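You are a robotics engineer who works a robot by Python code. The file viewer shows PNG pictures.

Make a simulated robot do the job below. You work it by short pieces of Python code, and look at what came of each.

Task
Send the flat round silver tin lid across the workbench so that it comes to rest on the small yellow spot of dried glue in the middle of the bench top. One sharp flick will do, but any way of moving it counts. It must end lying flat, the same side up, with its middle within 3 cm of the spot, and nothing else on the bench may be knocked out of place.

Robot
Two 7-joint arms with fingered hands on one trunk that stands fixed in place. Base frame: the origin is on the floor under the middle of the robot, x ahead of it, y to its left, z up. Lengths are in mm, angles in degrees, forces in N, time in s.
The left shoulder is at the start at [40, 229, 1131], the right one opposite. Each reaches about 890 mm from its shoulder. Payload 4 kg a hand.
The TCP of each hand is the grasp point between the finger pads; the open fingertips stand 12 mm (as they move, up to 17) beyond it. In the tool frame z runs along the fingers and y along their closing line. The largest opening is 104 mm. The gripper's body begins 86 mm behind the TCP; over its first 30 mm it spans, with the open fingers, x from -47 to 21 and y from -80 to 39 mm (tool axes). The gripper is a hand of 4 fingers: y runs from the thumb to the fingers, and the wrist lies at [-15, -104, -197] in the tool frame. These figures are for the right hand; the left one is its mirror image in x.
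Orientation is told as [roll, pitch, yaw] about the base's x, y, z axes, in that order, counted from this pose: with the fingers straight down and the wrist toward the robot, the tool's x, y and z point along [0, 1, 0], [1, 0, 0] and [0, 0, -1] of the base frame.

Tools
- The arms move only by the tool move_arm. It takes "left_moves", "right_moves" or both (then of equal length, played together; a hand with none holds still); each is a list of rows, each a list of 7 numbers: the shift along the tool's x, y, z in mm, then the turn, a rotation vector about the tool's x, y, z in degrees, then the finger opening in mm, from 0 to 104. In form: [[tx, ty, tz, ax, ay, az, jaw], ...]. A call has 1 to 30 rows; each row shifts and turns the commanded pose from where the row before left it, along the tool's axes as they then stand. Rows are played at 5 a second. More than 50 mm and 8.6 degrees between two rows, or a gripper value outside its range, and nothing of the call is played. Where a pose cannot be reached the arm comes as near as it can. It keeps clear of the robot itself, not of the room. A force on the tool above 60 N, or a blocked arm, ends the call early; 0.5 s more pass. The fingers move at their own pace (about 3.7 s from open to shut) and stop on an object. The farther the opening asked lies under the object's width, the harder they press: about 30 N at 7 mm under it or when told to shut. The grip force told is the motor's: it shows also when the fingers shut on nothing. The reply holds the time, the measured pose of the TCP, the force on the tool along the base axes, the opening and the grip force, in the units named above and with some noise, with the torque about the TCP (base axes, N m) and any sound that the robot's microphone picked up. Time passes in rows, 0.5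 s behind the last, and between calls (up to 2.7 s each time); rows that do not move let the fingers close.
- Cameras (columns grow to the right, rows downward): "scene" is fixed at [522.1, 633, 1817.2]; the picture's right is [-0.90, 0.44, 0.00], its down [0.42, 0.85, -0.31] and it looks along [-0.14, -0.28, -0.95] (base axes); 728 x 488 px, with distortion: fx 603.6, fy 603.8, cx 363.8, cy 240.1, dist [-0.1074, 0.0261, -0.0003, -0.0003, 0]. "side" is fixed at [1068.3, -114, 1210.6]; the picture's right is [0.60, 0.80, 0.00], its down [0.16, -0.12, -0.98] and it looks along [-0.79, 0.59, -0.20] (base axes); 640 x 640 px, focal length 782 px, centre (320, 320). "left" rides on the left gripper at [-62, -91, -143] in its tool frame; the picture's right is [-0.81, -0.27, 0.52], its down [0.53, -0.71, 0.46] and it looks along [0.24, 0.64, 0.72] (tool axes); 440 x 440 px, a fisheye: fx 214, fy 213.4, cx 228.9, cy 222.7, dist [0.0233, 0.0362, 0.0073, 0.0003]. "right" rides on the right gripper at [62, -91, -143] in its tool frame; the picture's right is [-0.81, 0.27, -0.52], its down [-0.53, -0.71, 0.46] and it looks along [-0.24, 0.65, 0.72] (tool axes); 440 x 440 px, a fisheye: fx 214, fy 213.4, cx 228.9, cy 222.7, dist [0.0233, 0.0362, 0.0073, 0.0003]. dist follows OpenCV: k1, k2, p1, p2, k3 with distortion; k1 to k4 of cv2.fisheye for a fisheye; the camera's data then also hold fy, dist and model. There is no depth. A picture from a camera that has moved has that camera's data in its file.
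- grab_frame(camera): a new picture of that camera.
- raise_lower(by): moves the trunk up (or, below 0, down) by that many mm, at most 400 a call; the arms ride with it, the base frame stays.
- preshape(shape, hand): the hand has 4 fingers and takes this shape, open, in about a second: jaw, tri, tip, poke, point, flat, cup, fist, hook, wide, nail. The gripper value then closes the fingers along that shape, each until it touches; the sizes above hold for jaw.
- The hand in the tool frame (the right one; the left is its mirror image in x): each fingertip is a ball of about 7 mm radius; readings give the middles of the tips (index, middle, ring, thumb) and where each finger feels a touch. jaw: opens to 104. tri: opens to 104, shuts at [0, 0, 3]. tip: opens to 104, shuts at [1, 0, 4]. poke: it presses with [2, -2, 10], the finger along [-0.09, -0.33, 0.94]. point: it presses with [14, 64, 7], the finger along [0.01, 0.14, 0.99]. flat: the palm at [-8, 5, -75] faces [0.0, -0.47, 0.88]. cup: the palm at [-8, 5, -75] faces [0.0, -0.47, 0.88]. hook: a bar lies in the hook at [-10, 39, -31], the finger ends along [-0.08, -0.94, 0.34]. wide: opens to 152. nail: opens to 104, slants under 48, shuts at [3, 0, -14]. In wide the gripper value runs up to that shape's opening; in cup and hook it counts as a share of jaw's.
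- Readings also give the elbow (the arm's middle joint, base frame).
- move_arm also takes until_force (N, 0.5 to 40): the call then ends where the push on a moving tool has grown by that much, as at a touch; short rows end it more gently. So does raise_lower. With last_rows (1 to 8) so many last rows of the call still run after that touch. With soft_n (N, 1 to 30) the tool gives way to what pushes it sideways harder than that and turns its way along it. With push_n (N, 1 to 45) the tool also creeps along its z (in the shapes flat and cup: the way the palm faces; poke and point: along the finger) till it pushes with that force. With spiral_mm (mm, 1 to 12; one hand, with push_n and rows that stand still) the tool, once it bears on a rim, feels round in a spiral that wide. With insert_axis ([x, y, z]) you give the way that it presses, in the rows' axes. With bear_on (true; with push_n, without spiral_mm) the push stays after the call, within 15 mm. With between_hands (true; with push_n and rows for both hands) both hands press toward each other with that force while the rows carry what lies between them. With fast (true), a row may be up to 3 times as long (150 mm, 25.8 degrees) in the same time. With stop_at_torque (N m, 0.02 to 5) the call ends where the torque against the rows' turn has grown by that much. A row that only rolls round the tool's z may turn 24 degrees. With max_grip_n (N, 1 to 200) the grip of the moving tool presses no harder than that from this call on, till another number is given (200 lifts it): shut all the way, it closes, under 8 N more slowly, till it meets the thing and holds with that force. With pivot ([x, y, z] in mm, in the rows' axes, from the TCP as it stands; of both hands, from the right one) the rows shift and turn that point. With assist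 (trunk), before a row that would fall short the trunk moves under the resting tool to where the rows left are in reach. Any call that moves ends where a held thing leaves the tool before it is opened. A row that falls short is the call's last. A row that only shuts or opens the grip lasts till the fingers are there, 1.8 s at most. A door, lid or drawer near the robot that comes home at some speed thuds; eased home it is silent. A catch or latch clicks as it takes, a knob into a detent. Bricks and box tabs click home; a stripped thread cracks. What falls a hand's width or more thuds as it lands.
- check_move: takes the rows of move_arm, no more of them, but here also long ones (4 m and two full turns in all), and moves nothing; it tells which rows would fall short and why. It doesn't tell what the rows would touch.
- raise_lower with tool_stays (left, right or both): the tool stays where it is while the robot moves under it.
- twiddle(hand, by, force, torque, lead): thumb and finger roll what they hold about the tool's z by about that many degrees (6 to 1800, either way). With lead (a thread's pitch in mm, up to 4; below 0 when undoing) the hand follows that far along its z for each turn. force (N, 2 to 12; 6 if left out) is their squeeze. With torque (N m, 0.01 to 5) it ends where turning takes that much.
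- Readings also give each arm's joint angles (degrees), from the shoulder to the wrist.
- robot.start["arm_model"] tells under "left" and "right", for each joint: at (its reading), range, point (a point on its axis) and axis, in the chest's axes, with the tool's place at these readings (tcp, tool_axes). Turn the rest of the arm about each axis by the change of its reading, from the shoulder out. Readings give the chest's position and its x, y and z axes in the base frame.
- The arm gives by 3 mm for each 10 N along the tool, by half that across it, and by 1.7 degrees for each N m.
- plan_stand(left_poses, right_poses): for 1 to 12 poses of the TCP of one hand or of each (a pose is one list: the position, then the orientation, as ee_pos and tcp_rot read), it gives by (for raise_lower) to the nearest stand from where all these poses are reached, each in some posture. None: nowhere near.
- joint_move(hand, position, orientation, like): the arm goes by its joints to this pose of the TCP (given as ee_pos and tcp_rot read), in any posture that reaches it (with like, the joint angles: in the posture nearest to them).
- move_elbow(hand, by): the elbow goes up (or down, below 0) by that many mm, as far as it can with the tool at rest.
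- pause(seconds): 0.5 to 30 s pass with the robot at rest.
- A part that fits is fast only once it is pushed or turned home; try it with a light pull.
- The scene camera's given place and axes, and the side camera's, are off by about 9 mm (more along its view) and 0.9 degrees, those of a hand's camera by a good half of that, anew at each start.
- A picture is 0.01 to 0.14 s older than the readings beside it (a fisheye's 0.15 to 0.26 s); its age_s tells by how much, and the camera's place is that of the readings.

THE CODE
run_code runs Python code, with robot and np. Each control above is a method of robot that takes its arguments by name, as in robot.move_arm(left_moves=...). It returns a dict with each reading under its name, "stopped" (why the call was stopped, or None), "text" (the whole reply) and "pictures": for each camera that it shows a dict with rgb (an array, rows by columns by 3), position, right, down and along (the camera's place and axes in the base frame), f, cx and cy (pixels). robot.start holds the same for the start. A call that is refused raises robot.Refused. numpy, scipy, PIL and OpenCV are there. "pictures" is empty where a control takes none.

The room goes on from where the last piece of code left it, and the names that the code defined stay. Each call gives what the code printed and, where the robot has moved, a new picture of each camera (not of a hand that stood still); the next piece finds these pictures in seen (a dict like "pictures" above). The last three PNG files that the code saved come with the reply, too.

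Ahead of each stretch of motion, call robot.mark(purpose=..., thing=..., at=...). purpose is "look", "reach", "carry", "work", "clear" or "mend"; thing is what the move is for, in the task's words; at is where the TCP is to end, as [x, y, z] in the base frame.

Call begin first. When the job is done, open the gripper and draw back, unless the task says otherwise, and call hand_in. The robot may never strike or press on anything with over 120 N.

Request:
begin()

```text
The code runs in /workdir/runs/start0.
time: 0.0
left_ee_pos: [394.6, 444.6, 1043.9]
left_tcp_rot: [0.1, 0.1, 0.3]
left_force: [-0.3, -0.6, -0.7]
left_wrist_torque: [0.03, -0.01, 0.01]
left_opening: 103.9
left_grip_force: 0.1
left_shape: jaw
left_fingertips: [[-6.2, 57.7, 2.9], [10.7, 59.7, 3.9], [27.3, 61.2, -0.3], [-0.2, -59.0, 2.6]]
left_joint angles: [-4.5, 71.4, 41.8, 127.7, 77.7, -96.9, 24.6]
left_elbow: [56.0, 562.6, 1038.5]
right_ee_pos: [577.8, 40.3, 1047.8]
right_tcp_rot: [-0.1, 0.0, -0.1]
right_force: [-0.1, 0.8, 0.2]
right_wrist_torque: [0.01, -0.01, 0.0]
right_opening: 103.7
right_grip_force: 0.1
right_shape: jaw
right_fingertips: [[6.7, 58.6, 3.3], [-10.7, 58.4, 3.8], [-28.5, 58.4, -0.5], [-0.2, -58.9, 2.5]]
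right_joint angles: [105.7, 13.3, -89.4, 92.2, -111.7, 86.4, -100.4]
right_elbow: [370.9, -278.4, 1223.4]
trunk travel left (down, up): [-337.0, 170.0]
chest position: [15.4, 0.0, 1130.8]
chest axes: [[0.9999, -0.0003, -0.0135], [0.0003, 1.0, 0.0], [0.0135, 0.0, 0.9999]]
at 0 s; pictures: scene, right, left, side
```

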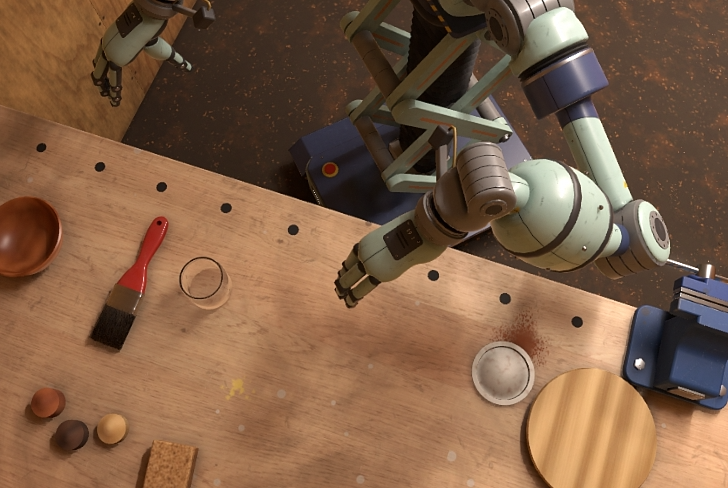

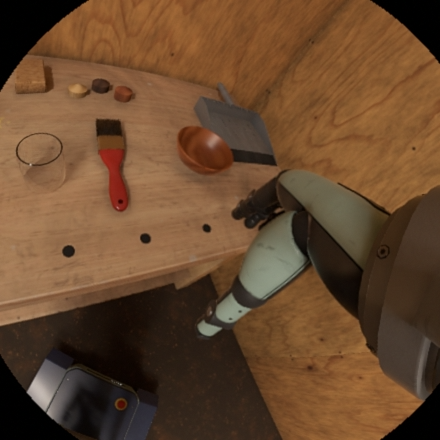

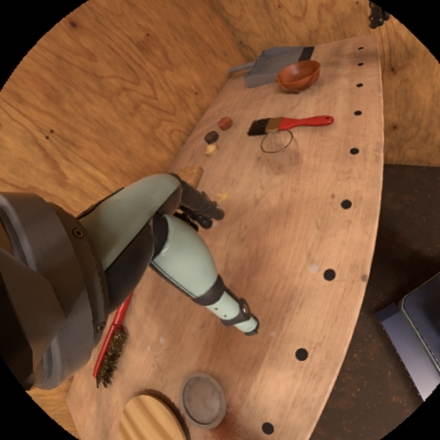

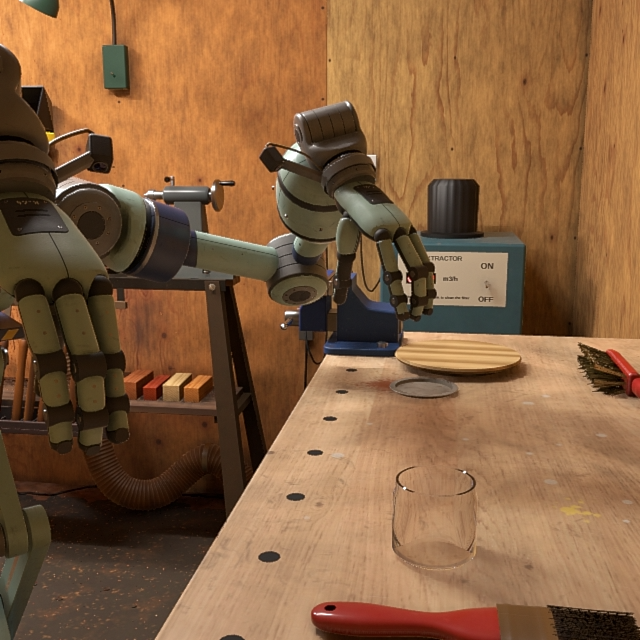

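```python
import cv2
from PIL import Image
S=robot.start
print(S.keys())
for k,p in S['pictures'].items():
    print(k,{a:(b if a!='rgb' else b.shape) for a,b in p.items()})
print(S['arm_model'])
P=S['pictures']
def crop(p,x0,y0,x1,y1,s,name):
    im=Image.fromarray(np.array(p['rgb']).astype(np.uint8)).crop((x0,y0,x1,y1)).resize(((x1-x0)*s,(y1-y0)*s),Image.BICUBIC); im.save(name)
crop(P['scene'],440,310,570,440,7,'a.png')
crop(P['side'],370,330,530,420,7,'b.png')
crop(P['left'],140,340,260,440,8,'c.png')
```

```text
dict_keys(['stopped', 'text', 'time', 'left_ee_pos', 'left_tcp_rot', 'left_force', 'left_wrist_torque', 'left_opening', 'left_grip_force', 'left_shape', 'left_fingertips', 'left_joint angles', 'left_elbow', 'right_ee_pos', 'right_tcp_rot', 'right_force', 'right_wrist_torque', 'right_opening', 'right_grip_force', 'right_shape', 'right_fingertips', 'right_joint angles', 'right_elbow', 'trunk travel left (down, up)', 'chest position', 'chest axes', 'pictures', 'arm_model'])
scene {'position': array([ 522.1,  633. , 1817.2]), 'right': array([-0.8968,  0.4425,  0.    ]), 'down': array([ 0.4203,  0.8517, -0.3129]), 'along': array([-0.1385, -0.2806, -0.9498]), 'f': 603.6, 'cx': 363.8, 'cy': 240.1, 'fy': 603.8, 'dist': array([-0.1074,  0.0261, -0.0003, -0.0003,  0.    ]), 'model': 'radial', 'age_s': 0.04, 'rgb': (488, 728, 3)}
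right {'position': array([ 485.1,  102.8, 1192.3]), 'right': array([ 0.2713, -0.8105,  0.5192]), 'down': array([-0.7141, -0.5312, -0.456 ]), 'along': array([ 0.6454, -0.247 , -0.7228]), 'f': 214.0, 'cx': 228.9, 'cy': 222.7, 'fy': 213.4, 'dist': array([0.0233, 0.0362, 0.0073, 0.0003]), 'model': 'fisheye', 'age_s': 0.199, 'rgb': (440, 440, 3)}
left {'position': array([ 301.9,  380.9, 1187.1]), 'right': array([-0.2718, -0.8104, -0.519 ]), 'down': array([-0.7166,  0.5304, -0.4529]), 'along': array([ 0.6423,  0.2488, -0.7249]), 'f': 214.0, 'cx': 228.9, 'cy': 222.7, 'fy': 213.4, 'dist': array([0.0233, 0.0362, 0.0073, 0.0003]), 'model': 'fisheye', 'age_s': 0.23, 'rgb': (440, 440, 3)}
side {'position': array([1068.3, -114. , 1210.6]), 'right': array([0.5973, 0.8021, 0.    ]), 'down': array([ 0.159 , -0.1184, -0.9802]), 'along': array([-0.7861,  0.5854, -0.1982]), 'f': 782.5, 'cx': 320.0, 'cy': 320.0, 'age_s': 0.047, 'rgb': (640, 640, 3)}
{'left': {'at': [-4.48, 71.38, 41.76, 127.71, 77.66, -96.92, 24.63], 'range': [[-66.0, 170.0], [-23.0, 147.0], [-147.0, 147.0], [2.0, 144.0], [-164.0, 164.0], [-115.0, 115.0], [-172.0, 172.0]], 'point': [[24.8, 157.9, 0.7], [24.8, 228.9, 0.7], [22.6, 326.8, -32.2], [41.5, 561.8, -91.4], [119.6, 547.0, -22.1], [255.6, 458.8, 118.4], [289.8, 459.1, 75.4]], 'axis': [[0.0, -1.0, 0.0], [0.9979, 0.0, -0.0647], [0.0207, -0.9477, 0.3186], [0.6189, -0.2382, -0.7485], [-0.6339, 0.4114, -0.655], [-0.3209, -0.9104, -0.2612], [-0.6222, -0.0053, 0.7828]], 'slides': [False, False, False, False, False, False, False], 'tcp': [365.2, 444.8, -76.1], 'tool_axes': [[-0.0059, 1.0, 0.0021], [0.9997, 0.0059, 0.0258], [0.0258, 0.0022, -0.9997]]}, 'right': {'at': [105.73, 13.27, -89.44, 92.21, -111.68, 86.45, -100.43], 'range': [[-66.0, 170.0], [-23.0, 147.0], [-147.0, 147.0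], [2.0, 144.0], [-164.0, 164.0], [-115.0, 115.0], [-172.0, 172.0]], 'point': [[24.8, -158.0, 0.7], [24.8, -228.9, 0.7], [121.2, -252.7, 29.3], [352.9, -278.4, 98.2], [399.8, -185.2, 113.1], [438.7, 25.4, 126.8], [473.0, 25.3, 83.8]], 'axis': [[0.0, -1.0, 0.0], [0.284, 0.0, -0.9588], [0.9332, -0.2295, 0.2765], [-0.2862, -0.0095, 0.9581], [0.1812, 0.9814, 0.0638], [-0.7686, 0.1818, -0.6133], [0.6236, -0.0012, -0.7818]], 'slides': [False, False, False, False, False, False, False], 'tcp': [548.5, 40.1, -67.5], 'tool_axes': [[0.0014, 1.0, -0.0004], [0.9996, -0.0014, 0.0275], [0.0275, -0.0004, -0.9996]]}}
at 0 s; pictures: a.png, b.png, c.png
```

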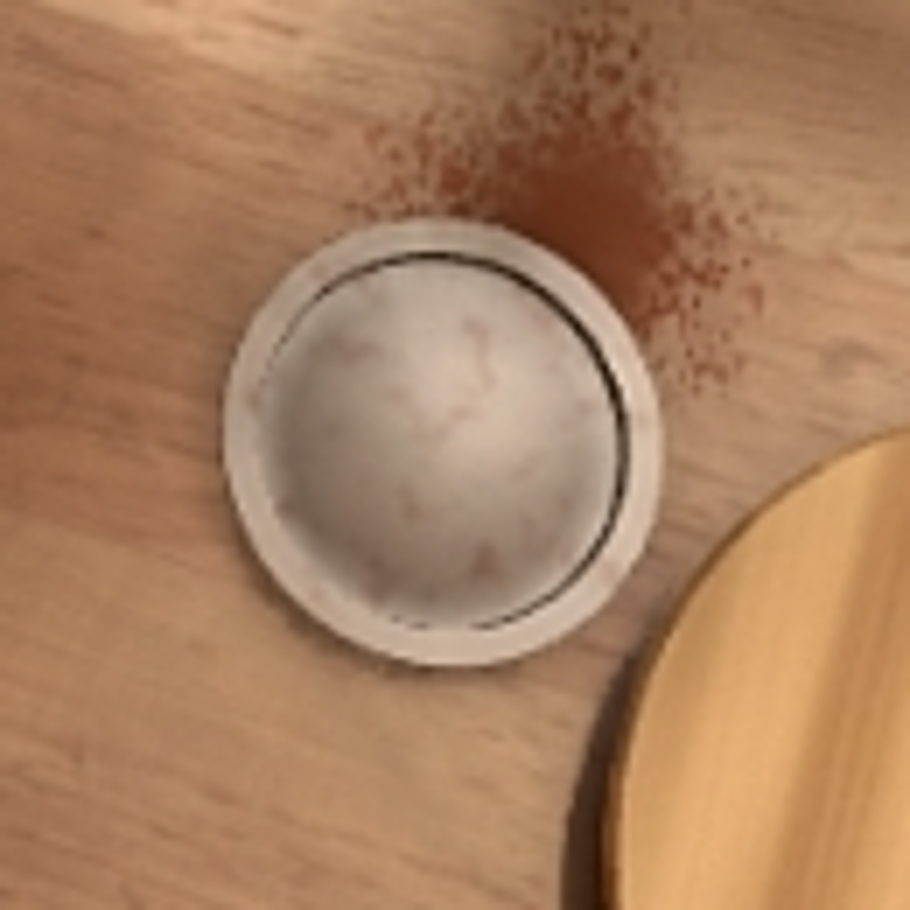

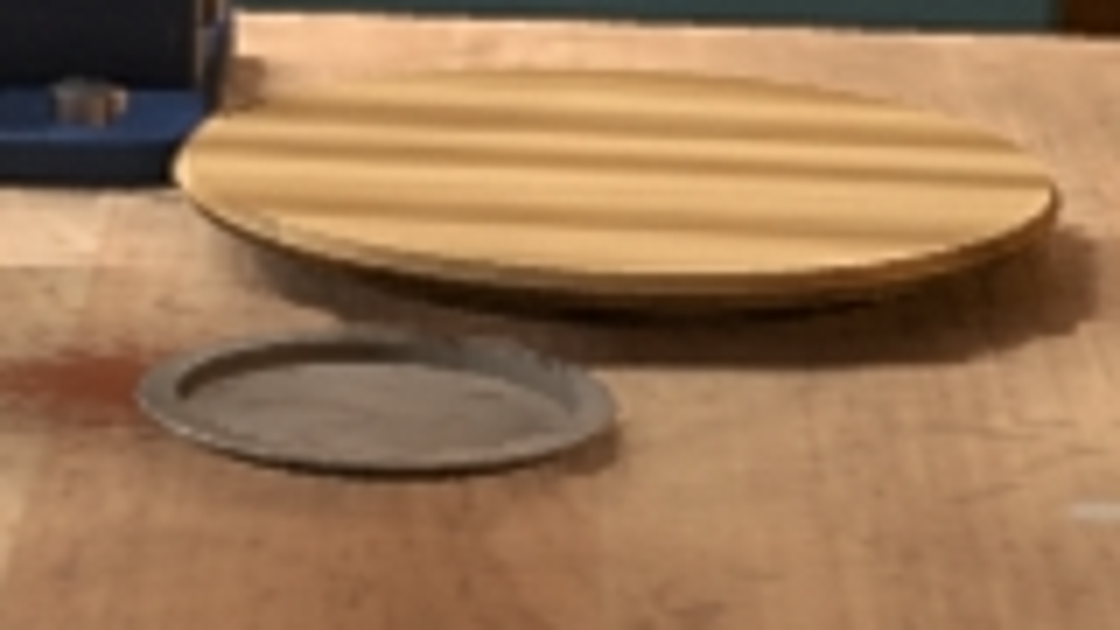

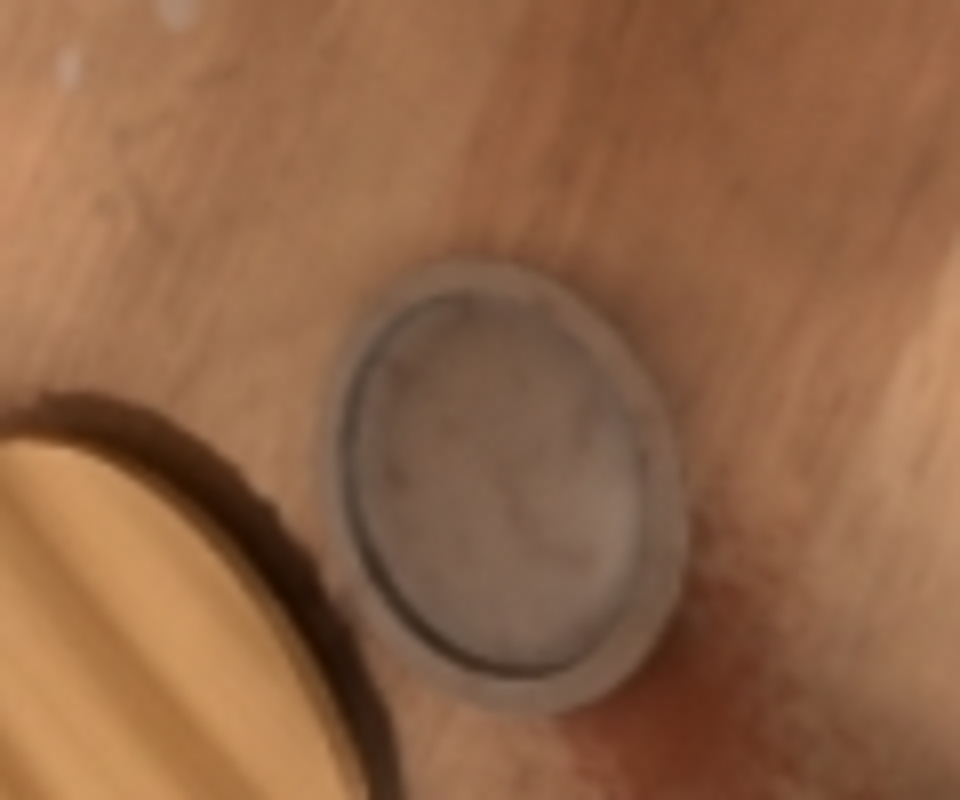

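```python
from scipy.spatial.transform import Rotation as Rot
from scipy.optimize import least_squares
def ray(p,u,v):
    K=np.array([[p['f'],0,p['cx']],[0,p.get('fy',p['f']),p['cy']],[0,0,1.]])
    pt=np.array([[[u,v]]],float)
    if p.get('model')=='fisheye': n=cv2.fisheye.undistortPoints(pt,K,np.array(p['dist'],float))[0,0]
    elif 'dist' in p: n=cv2.undistortPoints(pt,K,np.array(p['dist'],float))[0,0]
    else: n=np.array([(u-p['cx'])/p['f'],(v-p['cy'])/p['f']])
    d=n[0]*p['right']+n[1]*p['down']+p['along']
    return np.array(p['position'],float),d/np.linalg.norm(d)
def proj(p,X):
    X=np.atleast_2d(np.array(X,float))-p['position']
    c=np.stack([X@p['right'],X@p['down'],X@p['along']],1)
    K=np.array([[p['f'],0,p['cx']],[0,p.get('fy',p['f']),p['cy']],[0,0,1.]])
    if p.get('model')=='fisheye': return cv2.fisheye.projectPoints(c[None],np.zeros(3),np.zeros(3),K,np.array(p['dist'],float))[0][0]
    return cv2.projectPoints(c,np.zeros(3),np.zeros(3),K,np.array(p.get('dist',np.zeros(5)),float))[0][:,0]
def tri(rs):
    A=np.zeros((3,3));b=np.zeros(3)
    for o,d in rs:
        M=np.eye(3)-np.outer(d,d);A+=M;b+=M@o
    X=np.linalg.solve(A,b)
    return X,[round(float(np.linalg.norm(np.cross(X-o,d))),1) for o,d in rs]
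def onz(p,u,v,z):
    o,d=ray(p,u,v);return o+d*(z-o[2])/d[2]
np.set_printoptions(precision=1,suppress=True)
obs={'lid':{'scene':(503,372.5),'side':(423.3,386.6),'left':(202.7,400.2)},
'spot':{'scene':(235,386),'side':(577,512),'left':(222,196)},
'h1':{'scene':(577,322),'side':(351,370)},
'h2':{'scene':(505,299),'side':(342,392),'left':(267.5,428)},
'h3':{'scene':(433,275),'side':(330,419),'left':(301.5,354.5)},
'h4':{'side':(315,453),'left':(330,274.5)},
'h5':{'scene':(293,230),'side':(295.5,496.5),'left':(346,204)},
'h6':{'scene':(226,208),'side':(269,556.5),'left':(354.5,151),'right':(68.5,251)},
'h7':{'scene':(161.5,187),'left':(358.5,113),'right':(145,238.5)},
'h8':{'scene':(100,166.5),'left':(360,85),'right':(206.5,228)},
}
for k,o in obs.items():
    print(k,*tri([ray(P[c],*uv) for c,uv in o.items()]))
crop(P['scene'],195,350,305,440,8,'a.png')
crop(P['side'],520,460,640,560,8,'b.png')
crop(P['left'],180,150,280,240,8,'c.png')
```

```text
lid [288.8 641.7 888.9] [2.3, 9.8, 11.3]
spot [662.1 482.7 882.7] [4.4, 8.0, 9.2]
h1 [148.3 629.8 892.3] [1.4, 1.4]
h2 [228.6 543.3 887.7] [2.1, 6.4, 8.1]
h3 [310.8 459.5 888. ] [2.8, 5.5, 7.1]
h4 [389.3 377.7 886.6] [5.6, 5.6]
h5 [476.5 292.9 885.5] [6.3, 4.4, 7.6]
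h6 [559.3 206.2 881.8] [8.0, 7.5, 6.1, 5.9]
h7 [649.4 114.7 867.2] [5.8, 1.4, 5.3]
h8 [738.   26.2 864.9] [4.4, 1.0, 4.8]
at 0 s; pictures: a.png, b.png, c.png
```

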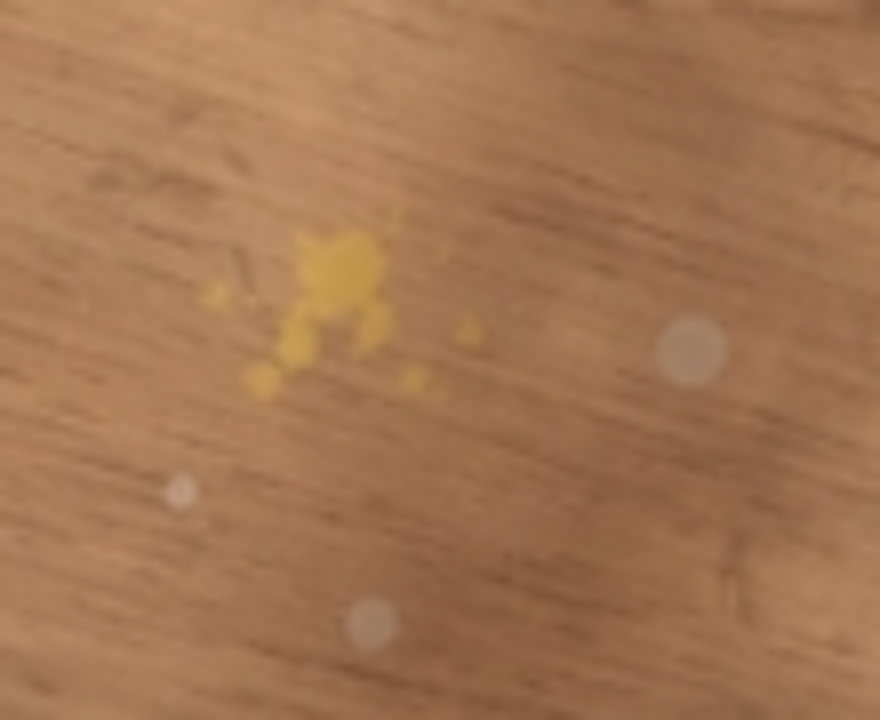

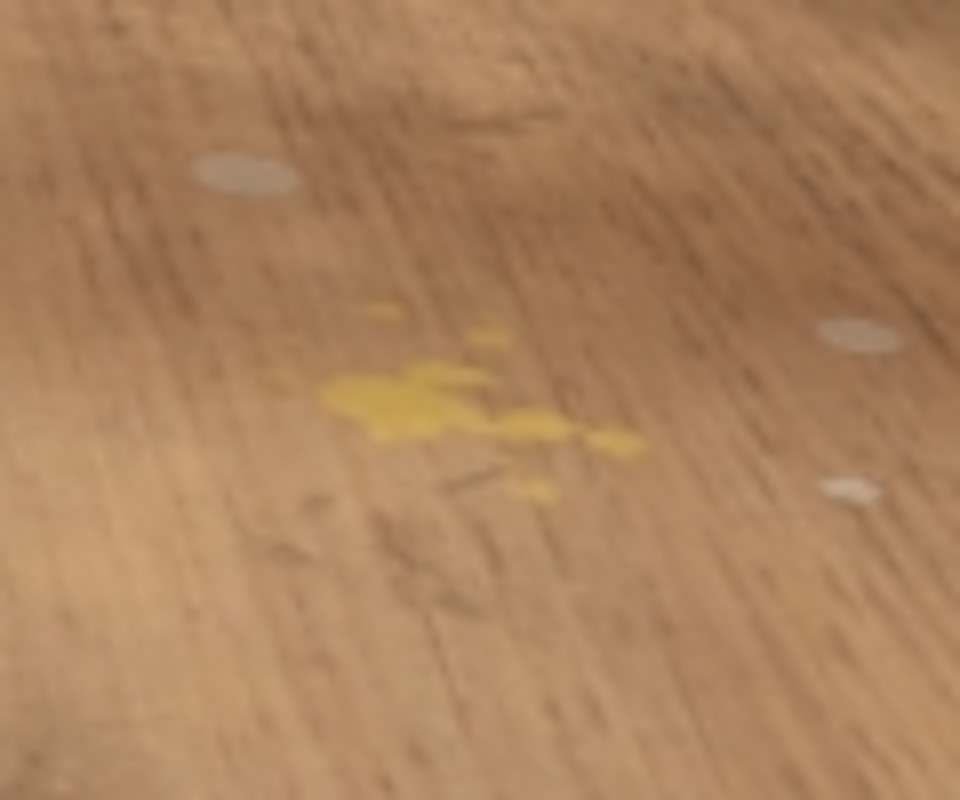

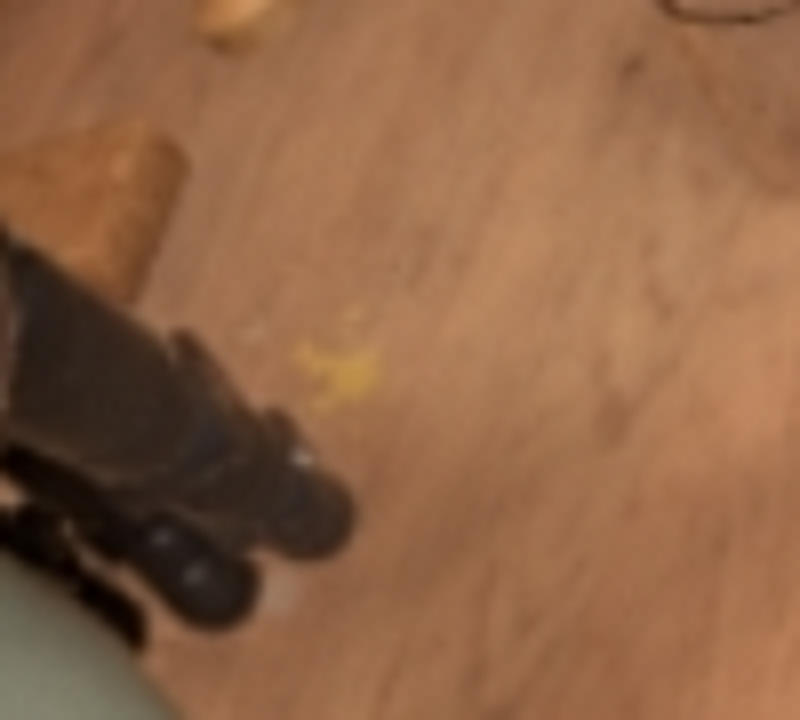

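```python
def darkc(p,u,v,r):
    g=np.array(p['rgb']).astype(float)[:,:,0]
    x0,y0=int(round(u))-r,int(round(v))-r
    w=g[max(y0,0):y0+2*r+1,max(x0,0):x0+2*r+1]
    bg=np.percentile(w,75);mn=w.min()
    m=np.clip((bg-w)/(bg-mn)-0.25,0,0.5)
    ys,xs=np.mgrid[:w.shape[0],:w.shape[1]]
    return (max(x0,0)+(m*xs).sum()/m.sum(),max(y0,0)+(m*ys).sum()/m.sum())
O={}
for k,o in obs.items():
    if k[0]=='h':
        O[k]={c:darkc(P[c],*uv,14 if c=='side' else 9) for c,uv in o.items()}
def cu(x0,y0,s,u,v): return (x0+u/s-0.5,y0+v/s-0.5)
O['spot']={'scene':cu(195,350,8,343,270),'side':cu(520,460,8,393,405),'left':cu(180,150,8,348,372)}
O['g1']={'scene':cu(195,350,8,691,350),'side':cu(520,460,8,245,174)}
O['g2']={'scene':cu(195,350,8,372,625),'side':cu(520,460,8,859,335)}
O['g3']={'scene':cu(195,350,8,180,491),'side':cu(520,460,8,850,490),'left':cu(180,150,8,253,332)}
for k in O: print(k,{c:np.round(v,1) for c,v in O[k].items()})
lidobs={'scene':cu(440,310,7,444,441),'side':cu(370,330,7,376,398),'left':cu(140,340,8,505,485)}
cams=['scene','side','left','right']
def adj(p,x):
    q=dict(p);R=Rot.from_rotvec(np.radians(x[3:6])).as_matrix()
    q['position']=p['position']+x[:3]
    for a in('right','down','along'): q[a]=R@p[a]
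    return q
keys=list(O)
def unpack(x):
    C={c:adj(P[c],x[6*i:6*i+6]) for i,c in enumerate(cams)}
    z=x[24];pts={k:np.array([x[28+2*i],x[29+2*i],z]) for i,k in enumerate(keys)}
    return C,z,x[25:28],pts
def res(x):
    C,z,L,pts=unpack(x);r=[]
    for i,c in enumerate(cams):
        s=1 if i<2 else .55
        r+=list(x[6*i:6*i+3]/(6*s))+list(x[6*i+3:6*i+6]/(.55*s))
    for k in keys:
        for c,uv in O[k].items(): r+=list((proj(C[c],pts[k])[0]-uv)/.5)
    for c,uv in lidobs.items(): r+=list((proj(C[c],L)[0]-uv)/1.)
    return np.array(r)
x0=np.r_[np.zeros(24),885,289,642,890,np.concatenate([onz(P[list(O[k])[0]],*list(O[k].values())[0],885)[:2] for k in keys])]
sol=least_squares(res,x0)
C,zb,L,pts=unpack(sol.x)
print(sol.cost,sol.x[:24].reshape(4,6),zb,L,pts)
cov=np.linalg.inv(sol.jac.T@sol.jac);print(np.sqrt(np.diag(cov))[24:30])
for uv in [(223,441),(665,445),(444,217),(444,666),(260,441),(628,445),(435,253),(445,630)]:
    X=onz(C['scene'],*cu(440,310,7,*uv),L[2]);print(X,np.linalg.norm(X-L))
crop(P['scene'],310,210,430,320,8,'a.png')
crop(P['side'],320,210,450,340,7,'b.png')
```

```text
h1 {'scene': array([576.7, 321.5]), 'side': array([350.5, 375.6])}
h2 {'scene': array([504.8, 298.2]), 'side': array([343.7, 386.1]), 'left': array([267.4, 428. ])}
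h3 {'scene': array([433., 275.]), 'side': array([329.6, 418.3]), 'left': array([301.2, 354.1])}
h4 {'side': array([314.7, 452.2]), 'left': array([329.1, 274.4])}
h5 {'scene': array([292.8, 229.4]), 'side': array([295.3, 496.5]), 'left': array([345.8, 203.9])}
h6 {'scene': array([225.7, 207.6]), 'side': array([268.8, 556.4]), 'left': array([353.9, 150.8]), 'right': array([ 68.2, 250.8])}
h7 {'scene': array([161.2, 186.6]), 'left': array([357.5, 112.6]), 'right': array([145., 238.])}
h8 {'scene': array([ 99.5, 166.4]), 'left': array([359.2,  84.8]), 'right': array([206.2, 227.9])}
spot {'scene': array([237.4, 383.2]), 'side': array([568.6, 510.1]), 'left': array([223., 196.])}
g1 {'scene': array([280.9, 393.2]), 'side': array([550.1, 481.2])}
g2 {'scene': array([241. , 427.6]), 'side': array([626.9, 501.4])}
g3 {'scene': array([217. , 410.9]), 'side': array([625.8, 520.8]), 'left': array([211.1, 191. ])}
129.45382320481306 [[ -6.3   2.5  -6.8  -0.1   0.1  -0.1]
 [  1.4  -4.4 -12.9  -0.    0.    0.4]
 [ -0.4   1.2   5.4  -0.1   0.3  -0.1]
 [  1.9  -0.6   0.5  -0.1  -0.1   0. ]] 874.9868112542788 [282.4 643.7 879.5] {'h1': array([137. , 627.3, 875. ]), 'h2': array([219.1, 546.5, 875. ]), 'h3': array([304.4, 459.4, 875. ]), 'h4': array([389.3, 373.9, 875. ]), 'h5': array([474.5, 288.5, 875. ]), 'h6': array([559.6, 203. , 875. ]), 'h7': array([644.7, 117.4, 875. ]), 'h8': array([729.8,  31.7, 875. ]), 'spot': array([653.8, 478.2, 875. ]), 'g1': array([599.7, 520.8, 875. ]), 'g2': array([674.7, 540.7, 875. ]), 'g3': array([698. , 502.4, 875. ])}
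[3.2 3.2 3.7 3.6 3.6 3.6]
[326.1 622.3 879.5] 48.57968256748795
[239.5 667.5 879.5] 49.12840085159086
[258.  601.7 879.5] 48.58233556379102
[306.7 686.2 879.5] 48.984769285965676
[318.8 626.  879.5] 40.45093883171381
[246.8 663.7 879.5] 40.896153154535845
[263.8 607.7 879.5] 40.49851560622658
[302.7 679.7 879.5] 41.33563779523895
at 0 s; pictures: a.png, b.png
```

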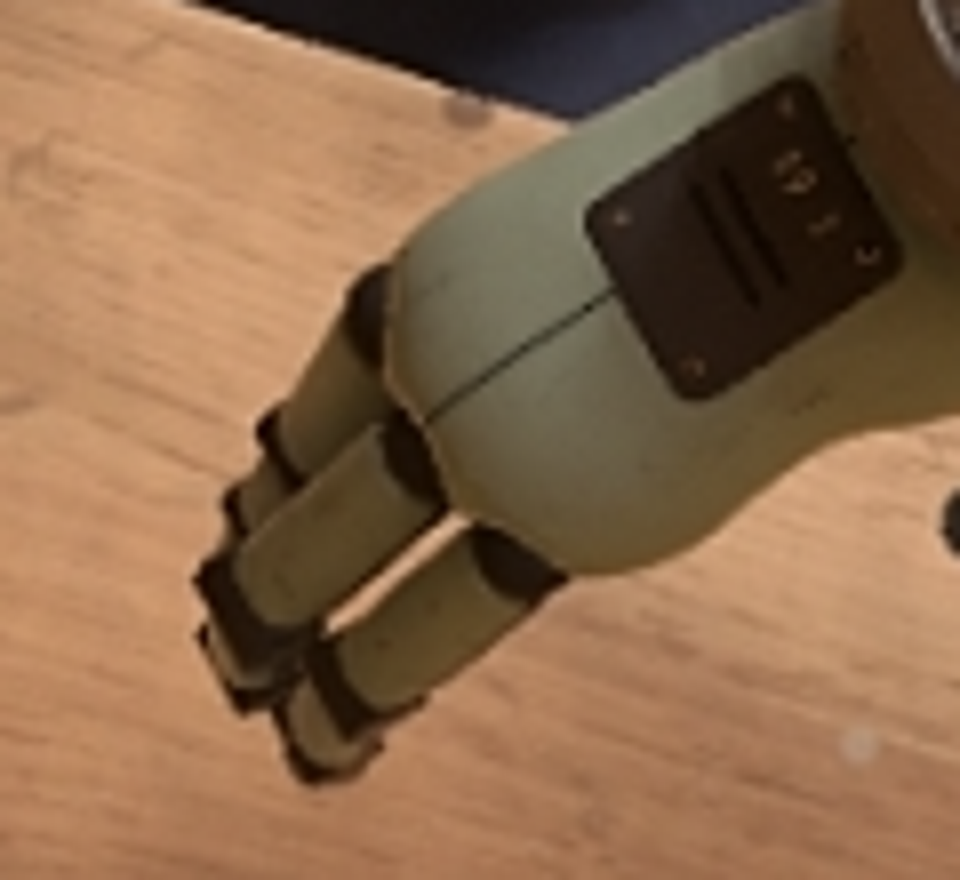

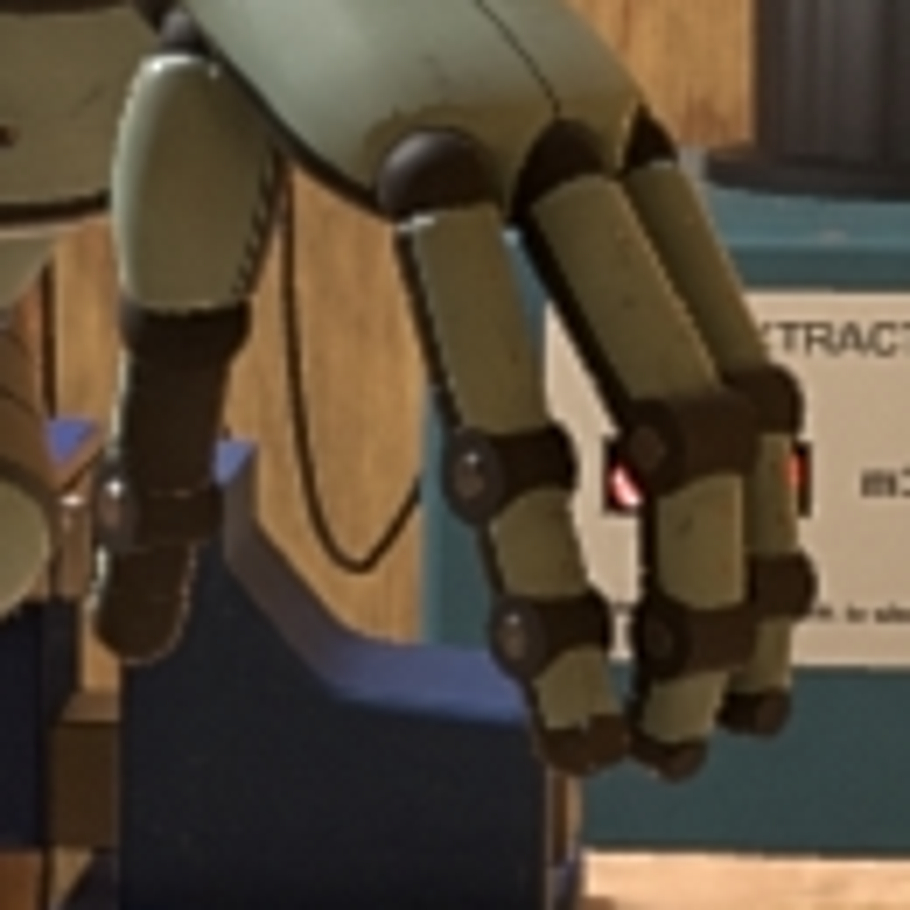

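```python
for k in('h1','h2'): O[k]['side']=darkc(P['side'],*obs[k]['side'],8)
R0=np.array([[0,1,0],[1,0,0],[0,0,-1.]]).T
def Rm(rpy): return Rot.from_euler('xyz',rpy,degrees=True).as_matrix()@R0
def tips(r,h): return np.array(r[h+'_ee_pos'])+np.array(r[h+'_fingertips'])@Rm(r[h+'_tcp_rot']).T
TL=tips(S,'left');TR=tips(S,'right')
sol=least_squares(res,x0)
C,zb,L,pts=unpack(sol.x)
print(sol.cost,sol.x[:24].reshape(4,6),zb,L,pts)
from PIL import ImageDraw
def over(p,Xs,x0,y0,x1,y1,s,name,rad=7):
    im=Image.fromarray(np.array(p['rgb']).astype(np.uint8)).crop((x0,y0,x1,y1)).resize(((x1-x0)*s,(y1-y0)*s),Image.BICUBIC)
    d=ImageDraw.Draw(im)
    for X in Xs:
        u,v=(proj(p,X)[0]+.5-[x0,y0])*s;r=rad*p['f']/np.linalg.norm(X-p['position'])*s
        d.ellipse((u-r,v-r,u+r,v+r),outline=(0,255,255))
    im.save(name)
over(C['side'],TL,320,210,450,340,7,'a.png')
over(C['side'],TR,0,360,150,480,7,'b.png')
over(C['scene'],TR,80,20,210,120,7,'c.png')
```

```text
32.29261449562998 [[ -3.8   0.8  -5.5   0.    0.2  -0.1]
 [  1.   -4.2 -11.5  -0.1  -0.    0.3]
 [ -0.9   1.2   4.7  -0.1   0.2  -0.1]
 [  1.7  -0.2   0.5  -0.   -0.1   0. ]] 874.9492685670631 [282.2 644.4 878.8] {'h1': array([135.4, 628.9, 874.9]), 'h2': array([219.2, 545.8, 874.9]), 'h3': array([304.3, 459.7, 874.9]), 'h4': array([389.2, 374.3, 874.9]), 'h5': array([474.3, 288.9, 874.9]), 'h6': array([559.3, 203.5, 874.9]), 'h7': array([644.5, 118. , 874.9]), 'h8': array([729.5,  32.5, 874.9]), 'spot': array([653.9, 478.6, 874.9]), 'g1': array([599.9, 521.1, 874.9]), 'g2': array([674.9, 541.1, 874.9]), 'g3': array([698.1, 502.8, 874.9])}
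at 0 s; pictures: a.png, b.png, c.png
```

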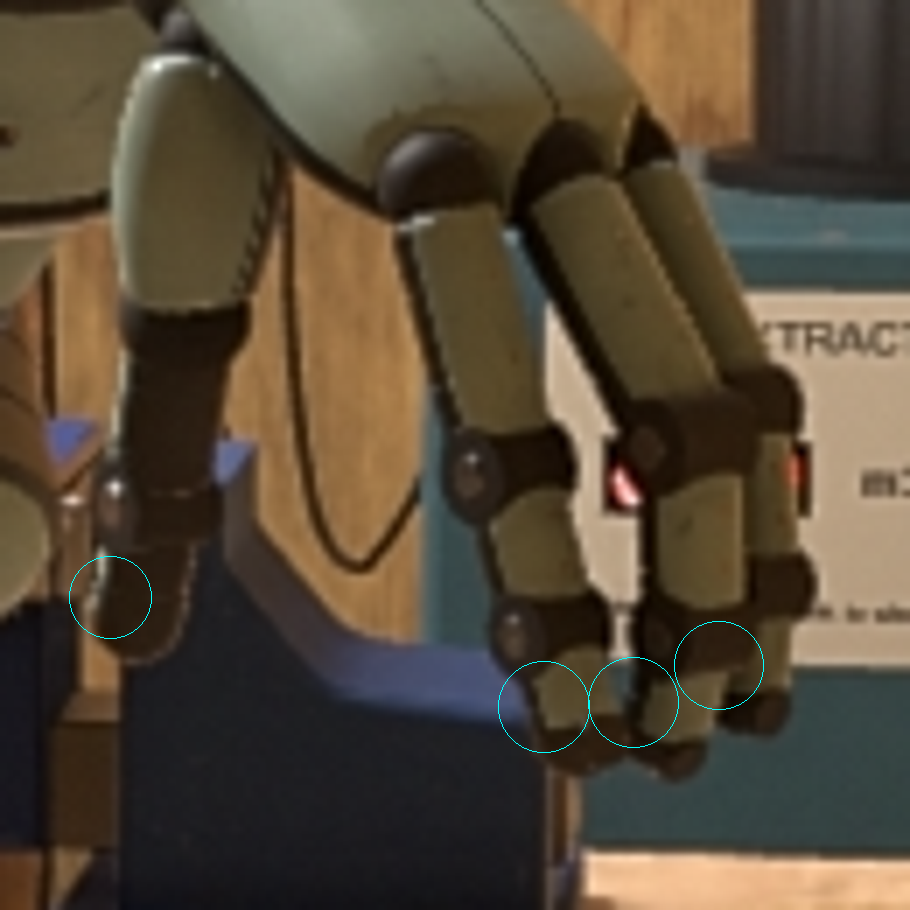

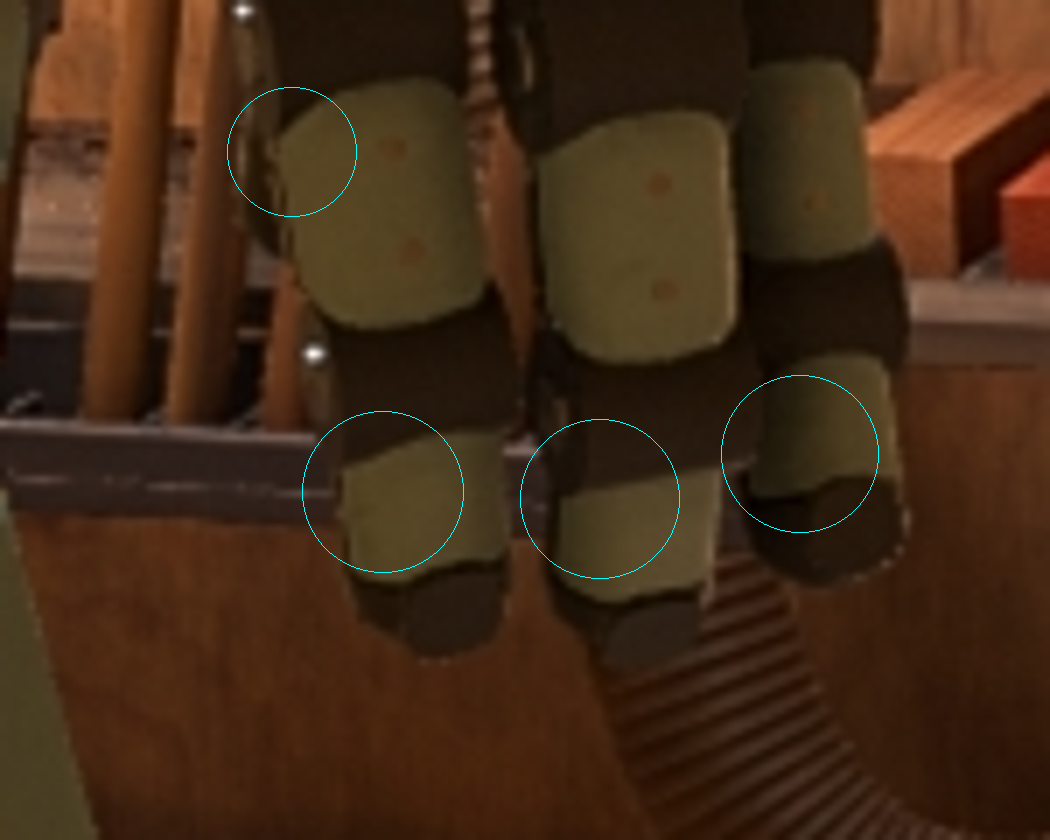

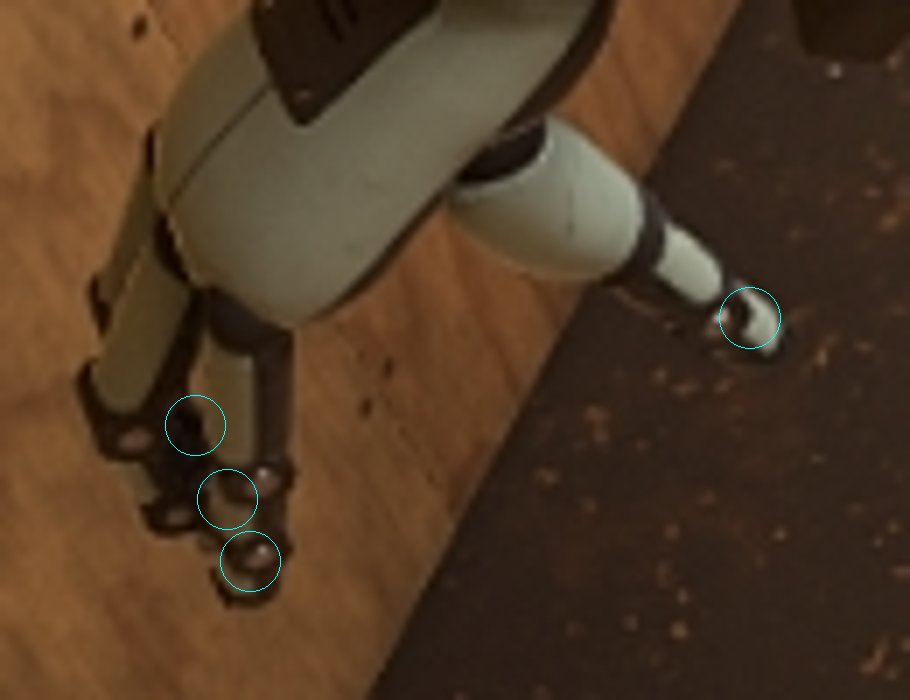

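```python
known=[('side',TL[3],cu(320,210,7,140,618)),('side',TL[0],cu(320,210,7,582,730)),('side',TL[1],cu(320,210,7,672,733)),('side',TL[2],cu(320,210,7,755,692)),
('side',TR[2],cu(0,360,7,430,582)),('side',TR[1],cu(0,360,7,628,590)),('side',TR[0],cu(0,360,7,828,510)),
('scene',TR[3],cu(80,20,7,760,335)),('scene',TR[0],cu(80,20,7,250,578))]
res0=res
def res2(x):
    C,z,L,pts=unpack(x)
    return np.r_[res0(x),np.concatenate([(proj(C[c],X)[0]-uv)/1.3 for c,X,uv in known])]
sol=least_squares(res2,sol.x,loss='soft_l1',f_scale=2)
C,zb,L,pts=unpack(sol.x)
print(sol.cost,sol.x[:24].reshape(4,6),zb,L,pts)
# yellow centroid
rgb=np.array(P['scene']['rgb']).astype(float)
w=rgb[365:405,212:262];m=np.clip((w[:,:,1]-w[:,:,2])-50,0,None);ys,xs=np.mgrid[365:405,212:262]
uvc=((m*xs).sum()/m.sum(),(m*ys).sum()/m.sum());print(uvc,onz(C['scene'],*uvc,zb))
print('glass top',tri([ray(C['scene'],200.5,277),ray(C['side'],435,480),ray(C['right'],39,149)]))
print('board',tri([ray(C['scene'],592,434),ray(C['side'],458,353.5)]), onz(C['scene'],535,402,zb+22))
print('vise',tri([ray(C['scene'],680,283),ray(C['side'],303,275)]))
print('cork',onz(C['scene'],198,447,zb+30))
# top map
xs,ys=np.meshgrid(np.arange(-100,1000),np.arange(1100,0,-1))
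uv=proj(C['scene'],np.stack([xs.ravel(),ys.ravel(),np.full(xs.size,zb)],1)).reshape(*xs.shape,2).astype(np.float32)
top=cv2.remap(np.array(P['scene']['rgb']).astype(np.uint8),uv[...,0],uv[...,1],cv2.INTER_LINEAR)
cv2.line(top,(int(L[0]+100),int(1100-L[1])),(int(pts['spot'][0]+100),int(1100-pts['spot'][1])),(0,255,255),1)
Image.fromarray(top).save('a.png')
```

```text
31.78367213725307 [[-0.9 -3.7 -8.  -0.1  0.6 -0.1]
 [-5.4 -3.1 -5.5 -0.2 -0.1  0.4]
 [-2.  -3.3  7.6 -0.1  0.2  0. ]
 [-0.  -1.3  2.6 -0.1 -0.1  0.1]] 881.0368746376153 [280.9 637.5 884.1] {'h1': array([134.5, 622.2, 881. ]), 'h2': array([218.9, 539.2, 881. ]), 'h3': array([303.3, 454.1, 881. ]), 'h4': array([387.5, 369.7, 881. ]), 'h5': array([471.9, 285.2, 881. ]), 'h6': array([556.2, 200.8, 881. ]), 'h7': array([640.9, 116.3, 881. ]), 'h8': array([725.2,  31.9, 881. ]), 'spot': array([649.8, 473.8, 881. ]), 'g1': array([596.3, 515.8, 881. ]), 'g2': array([670.6, 535.8, 881. ]), 'g3': array([693.6, 497.9, 881. ])}
(np.float64(236.0024844720497), np.float64(386.2691511387164)) [653.2 476.7 881. ]
glass top (array([630.2, 316.4, 944.4]), [0.0, 0.7, 0.6])
board (array([211.6, 778.2, 898.6]), [1.3, 1.3]) [264.5 697.5 903. ]
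vise (array([  11.8,  634.7, 1009.2]), [14.9, 14.9])
cork [732.4 537.1 911. ]
at 0 s; pictures: a.png
```

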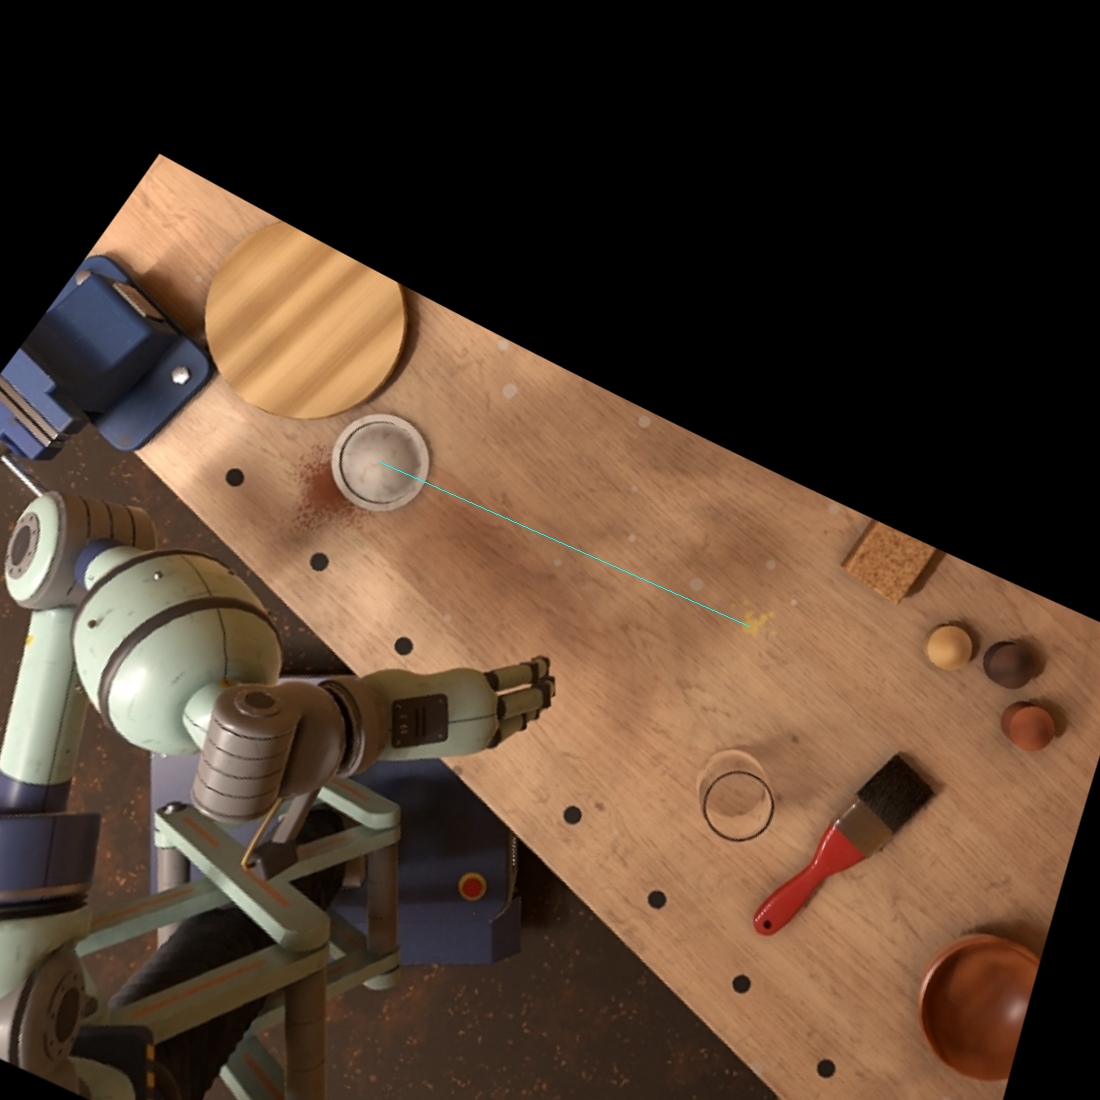

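```python
from scipy.spatial.transform import Slerp
def rows_from(poses,p0,Ra,jaw):
    out=[];p=np.array(p0,float);R=Ra
    for q,Rq in poses:
        out.append([*map(float,R.T@(q-p)),*map(float,Rot.from_matrix(R.T@Rq).as_rotvec(degrees=True)),jaw]);p=np.array(q,float);R=Rq
    return out
def line(p0,Ra,p1,Rb,n,ease=True):
    sl=Slerp([0,1],Rot.from_matrix([Ra,Rb]));o=[]
    for i in range(1,n+1):
        t=i/n
        if ease:t=t*t*(3-2*t)
        o.append((np.array(p0)+(np.array(p1)-np.array(p0))*t,sl(t).as_matrix()))
    return o
M=S['arm_model']['left'];CP=np.array(S['chest position']);CA=np.array(S['chest axes']).T
def fk(q):
    R=np.eye(3);t=np.zeros(3);J=[]
    for i in range(7):
        pt=np.array(M['point'][i]);ax=np.array(M['axis'][i]);J.append(CP+CA@(R@pt+t))
        Ri=Rot.from_rotvec(ax*np.radians(q[i]-M['at'][i])).as_matrix()
        t=t+R@(pt-Ri@pt);R=R@Ri
    return CP+CA@(R@np.array(M['tcp'])+t),CA@R@np.array(M['tool_axes']).T,np.array(J)
print(fk(M['at']))
def ik(q,p,R):
    q=np.array(q,float)
    def e(q):
        a,b,_=fk(q);return np.r_[(a-p)/300,Rot.from_matrix(b@R.T).as_rotvec()]
    for _ in range(4):
        e0=e(q);J=np.stack([(e(q+np.eye(7)[i]*.01)-e0)/.01 for i in range(7)],1);q=q-np.linalg.pinv(J)@e0
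    return q
p0=np.array(S['left_ee_pos']);Ra=Rm(S['left_tcp_rot'])
for y1,y2 in[(0,0),(20,10),(30,15),(45,20)]:
    A=np.array([300,629,890.]);B=np.array([672,466,890.])
    ps=line(p0,Ra,A,Rm([0,0,y1]),10)+line(A,Rm([0,0,y1]),B,Rm([0,0,y2]),14)
    r=robot.check_move(left_moves=rows_from(ps,p0,Ra,104));print(y1,y2,r['text'])
    q=M['at']
    for i,(p,R) in enumerate(ps):
        q=ik(q,p,R)
        if i in(9,16,23):print('  ',q,fk(q)[2][3],fk(q)[2][4])
crop(P['scene'],600,210,728,420,5,'a.png')
crop(P['side'],260,250,420,370,6,'b.png')
```

```text
(array([ 379.7,  444.7, 1049.8]), array([[-0.,  1.,  0.],
       [ 1.,  0.,  0.],
       [ 0.,  0., -1.]]), array([[  40.3,  157.9, 1131.2],
       [  40.3,  228.9, 1131.2],
       [  37.7,  326.8, 1098.3],
       [  55.8,  561.8, 1038.8],
       [ 134.9,  547. , 1107.1],
       [ 272.7,  458.7, 1245.7],
       [ 306.3,  459. , 1202.3]]))
0 0 every row is in reach
left fingertips at the last pose, as now bent (base frame): [[727.0, 462.0, 888.0], [728.0, 479.0, 887.0], [729.0, 496.0, 891.0], [610.0, 468.0, 889.0]]
   [-19.8  45.   61.9 106.2  67.2 -93.3 -23.7] [-22.4 491.4 915. ] [ 46.4 557.9 959.4]
   [  8.   57.7  17.   98.   59.7 -79.6  -2.1] [ 93.5 524.9 960.4] [189.8 554.7 991.3]
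   [ 51.6  40.2 -17.5  66.3  43.9 -75.6  -3. ] [269.1 444.4 987. ] [ 369.8  470.2 1004.9]
20 10 every row is in reach
left fingertips at the last pose, as now bent (base frame): [[727.0, 472.0, 888.0], [725.0, 489.0, 887.0], [723.0, 506.0, 891.0], [611.0, 457.0, 889.0]]
   [-21.2  42.6  60.8 113.8  54.8 -91.3  -2.8] [-31.1 481.7 906.3] [ 42.3 540.1 954.4]
   [  7.5  57.2  15.5 102.7  49.  -81.7  15.9] [ 92.7 522.7 956.5] [190.7 544.2 989.1]
   [ 50.8  39.8 -18.3  69.4  37.  -76.9   9.4] [268.2 442.  982.1] [ 369.7  462.8 1002. ]
30 15 every row is in reach
left fingertips at the last pose, as now bent (base frame): [[727.0, 477.0, 888.0], [723.0, 494.0, 887.0], [720.0, 510.0, 891.0], [612.0, 452.0, 889.0]]
   [-21.8  42.3  59.2 116.9  48.2 -91.8   8.2] [-33.2 480.2 905.3] [ 43.5 533.6 954.1]
   [  8.   57.5  13.5 104.4  44.3 -83.5  25. ] [ 94.4 523.2 957.8] [193.3 540.1 990.3]
   [ 50.7  39.7 -19.3  70.4  33.9 -77.9  15.6] [268.7 440.9 981.4] [ 370.6  459.1 1001.7]
45 20 every row is in reach
left fingertips at the last pose, as now bent (base frame): [[726.0, 482.0, 888.0], [721.0, 499.0, 887.0], [716.0, 515.0, 891.0], [614.0, 448.0, 889.0]]
   [-22.3  43.2  55.8 120.3  38.8 -94.7  25.1] [-32.7 483.  908.3] [ 49.5 528.  956.8]
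   [  9.5  58.8   9.5 105.8  39.1 -86.6  37.4] [ 98.6 526.  964.1] [198.9 536.4 995. ]
   [ 51.1  39.9 -21.3  71.2  31.4 -78.8  22. ] [269.5 441.1 982.8] [ 371.8  456.6 1002.9]
at 0 s; pictures: scene, side, a.png, b.png
```

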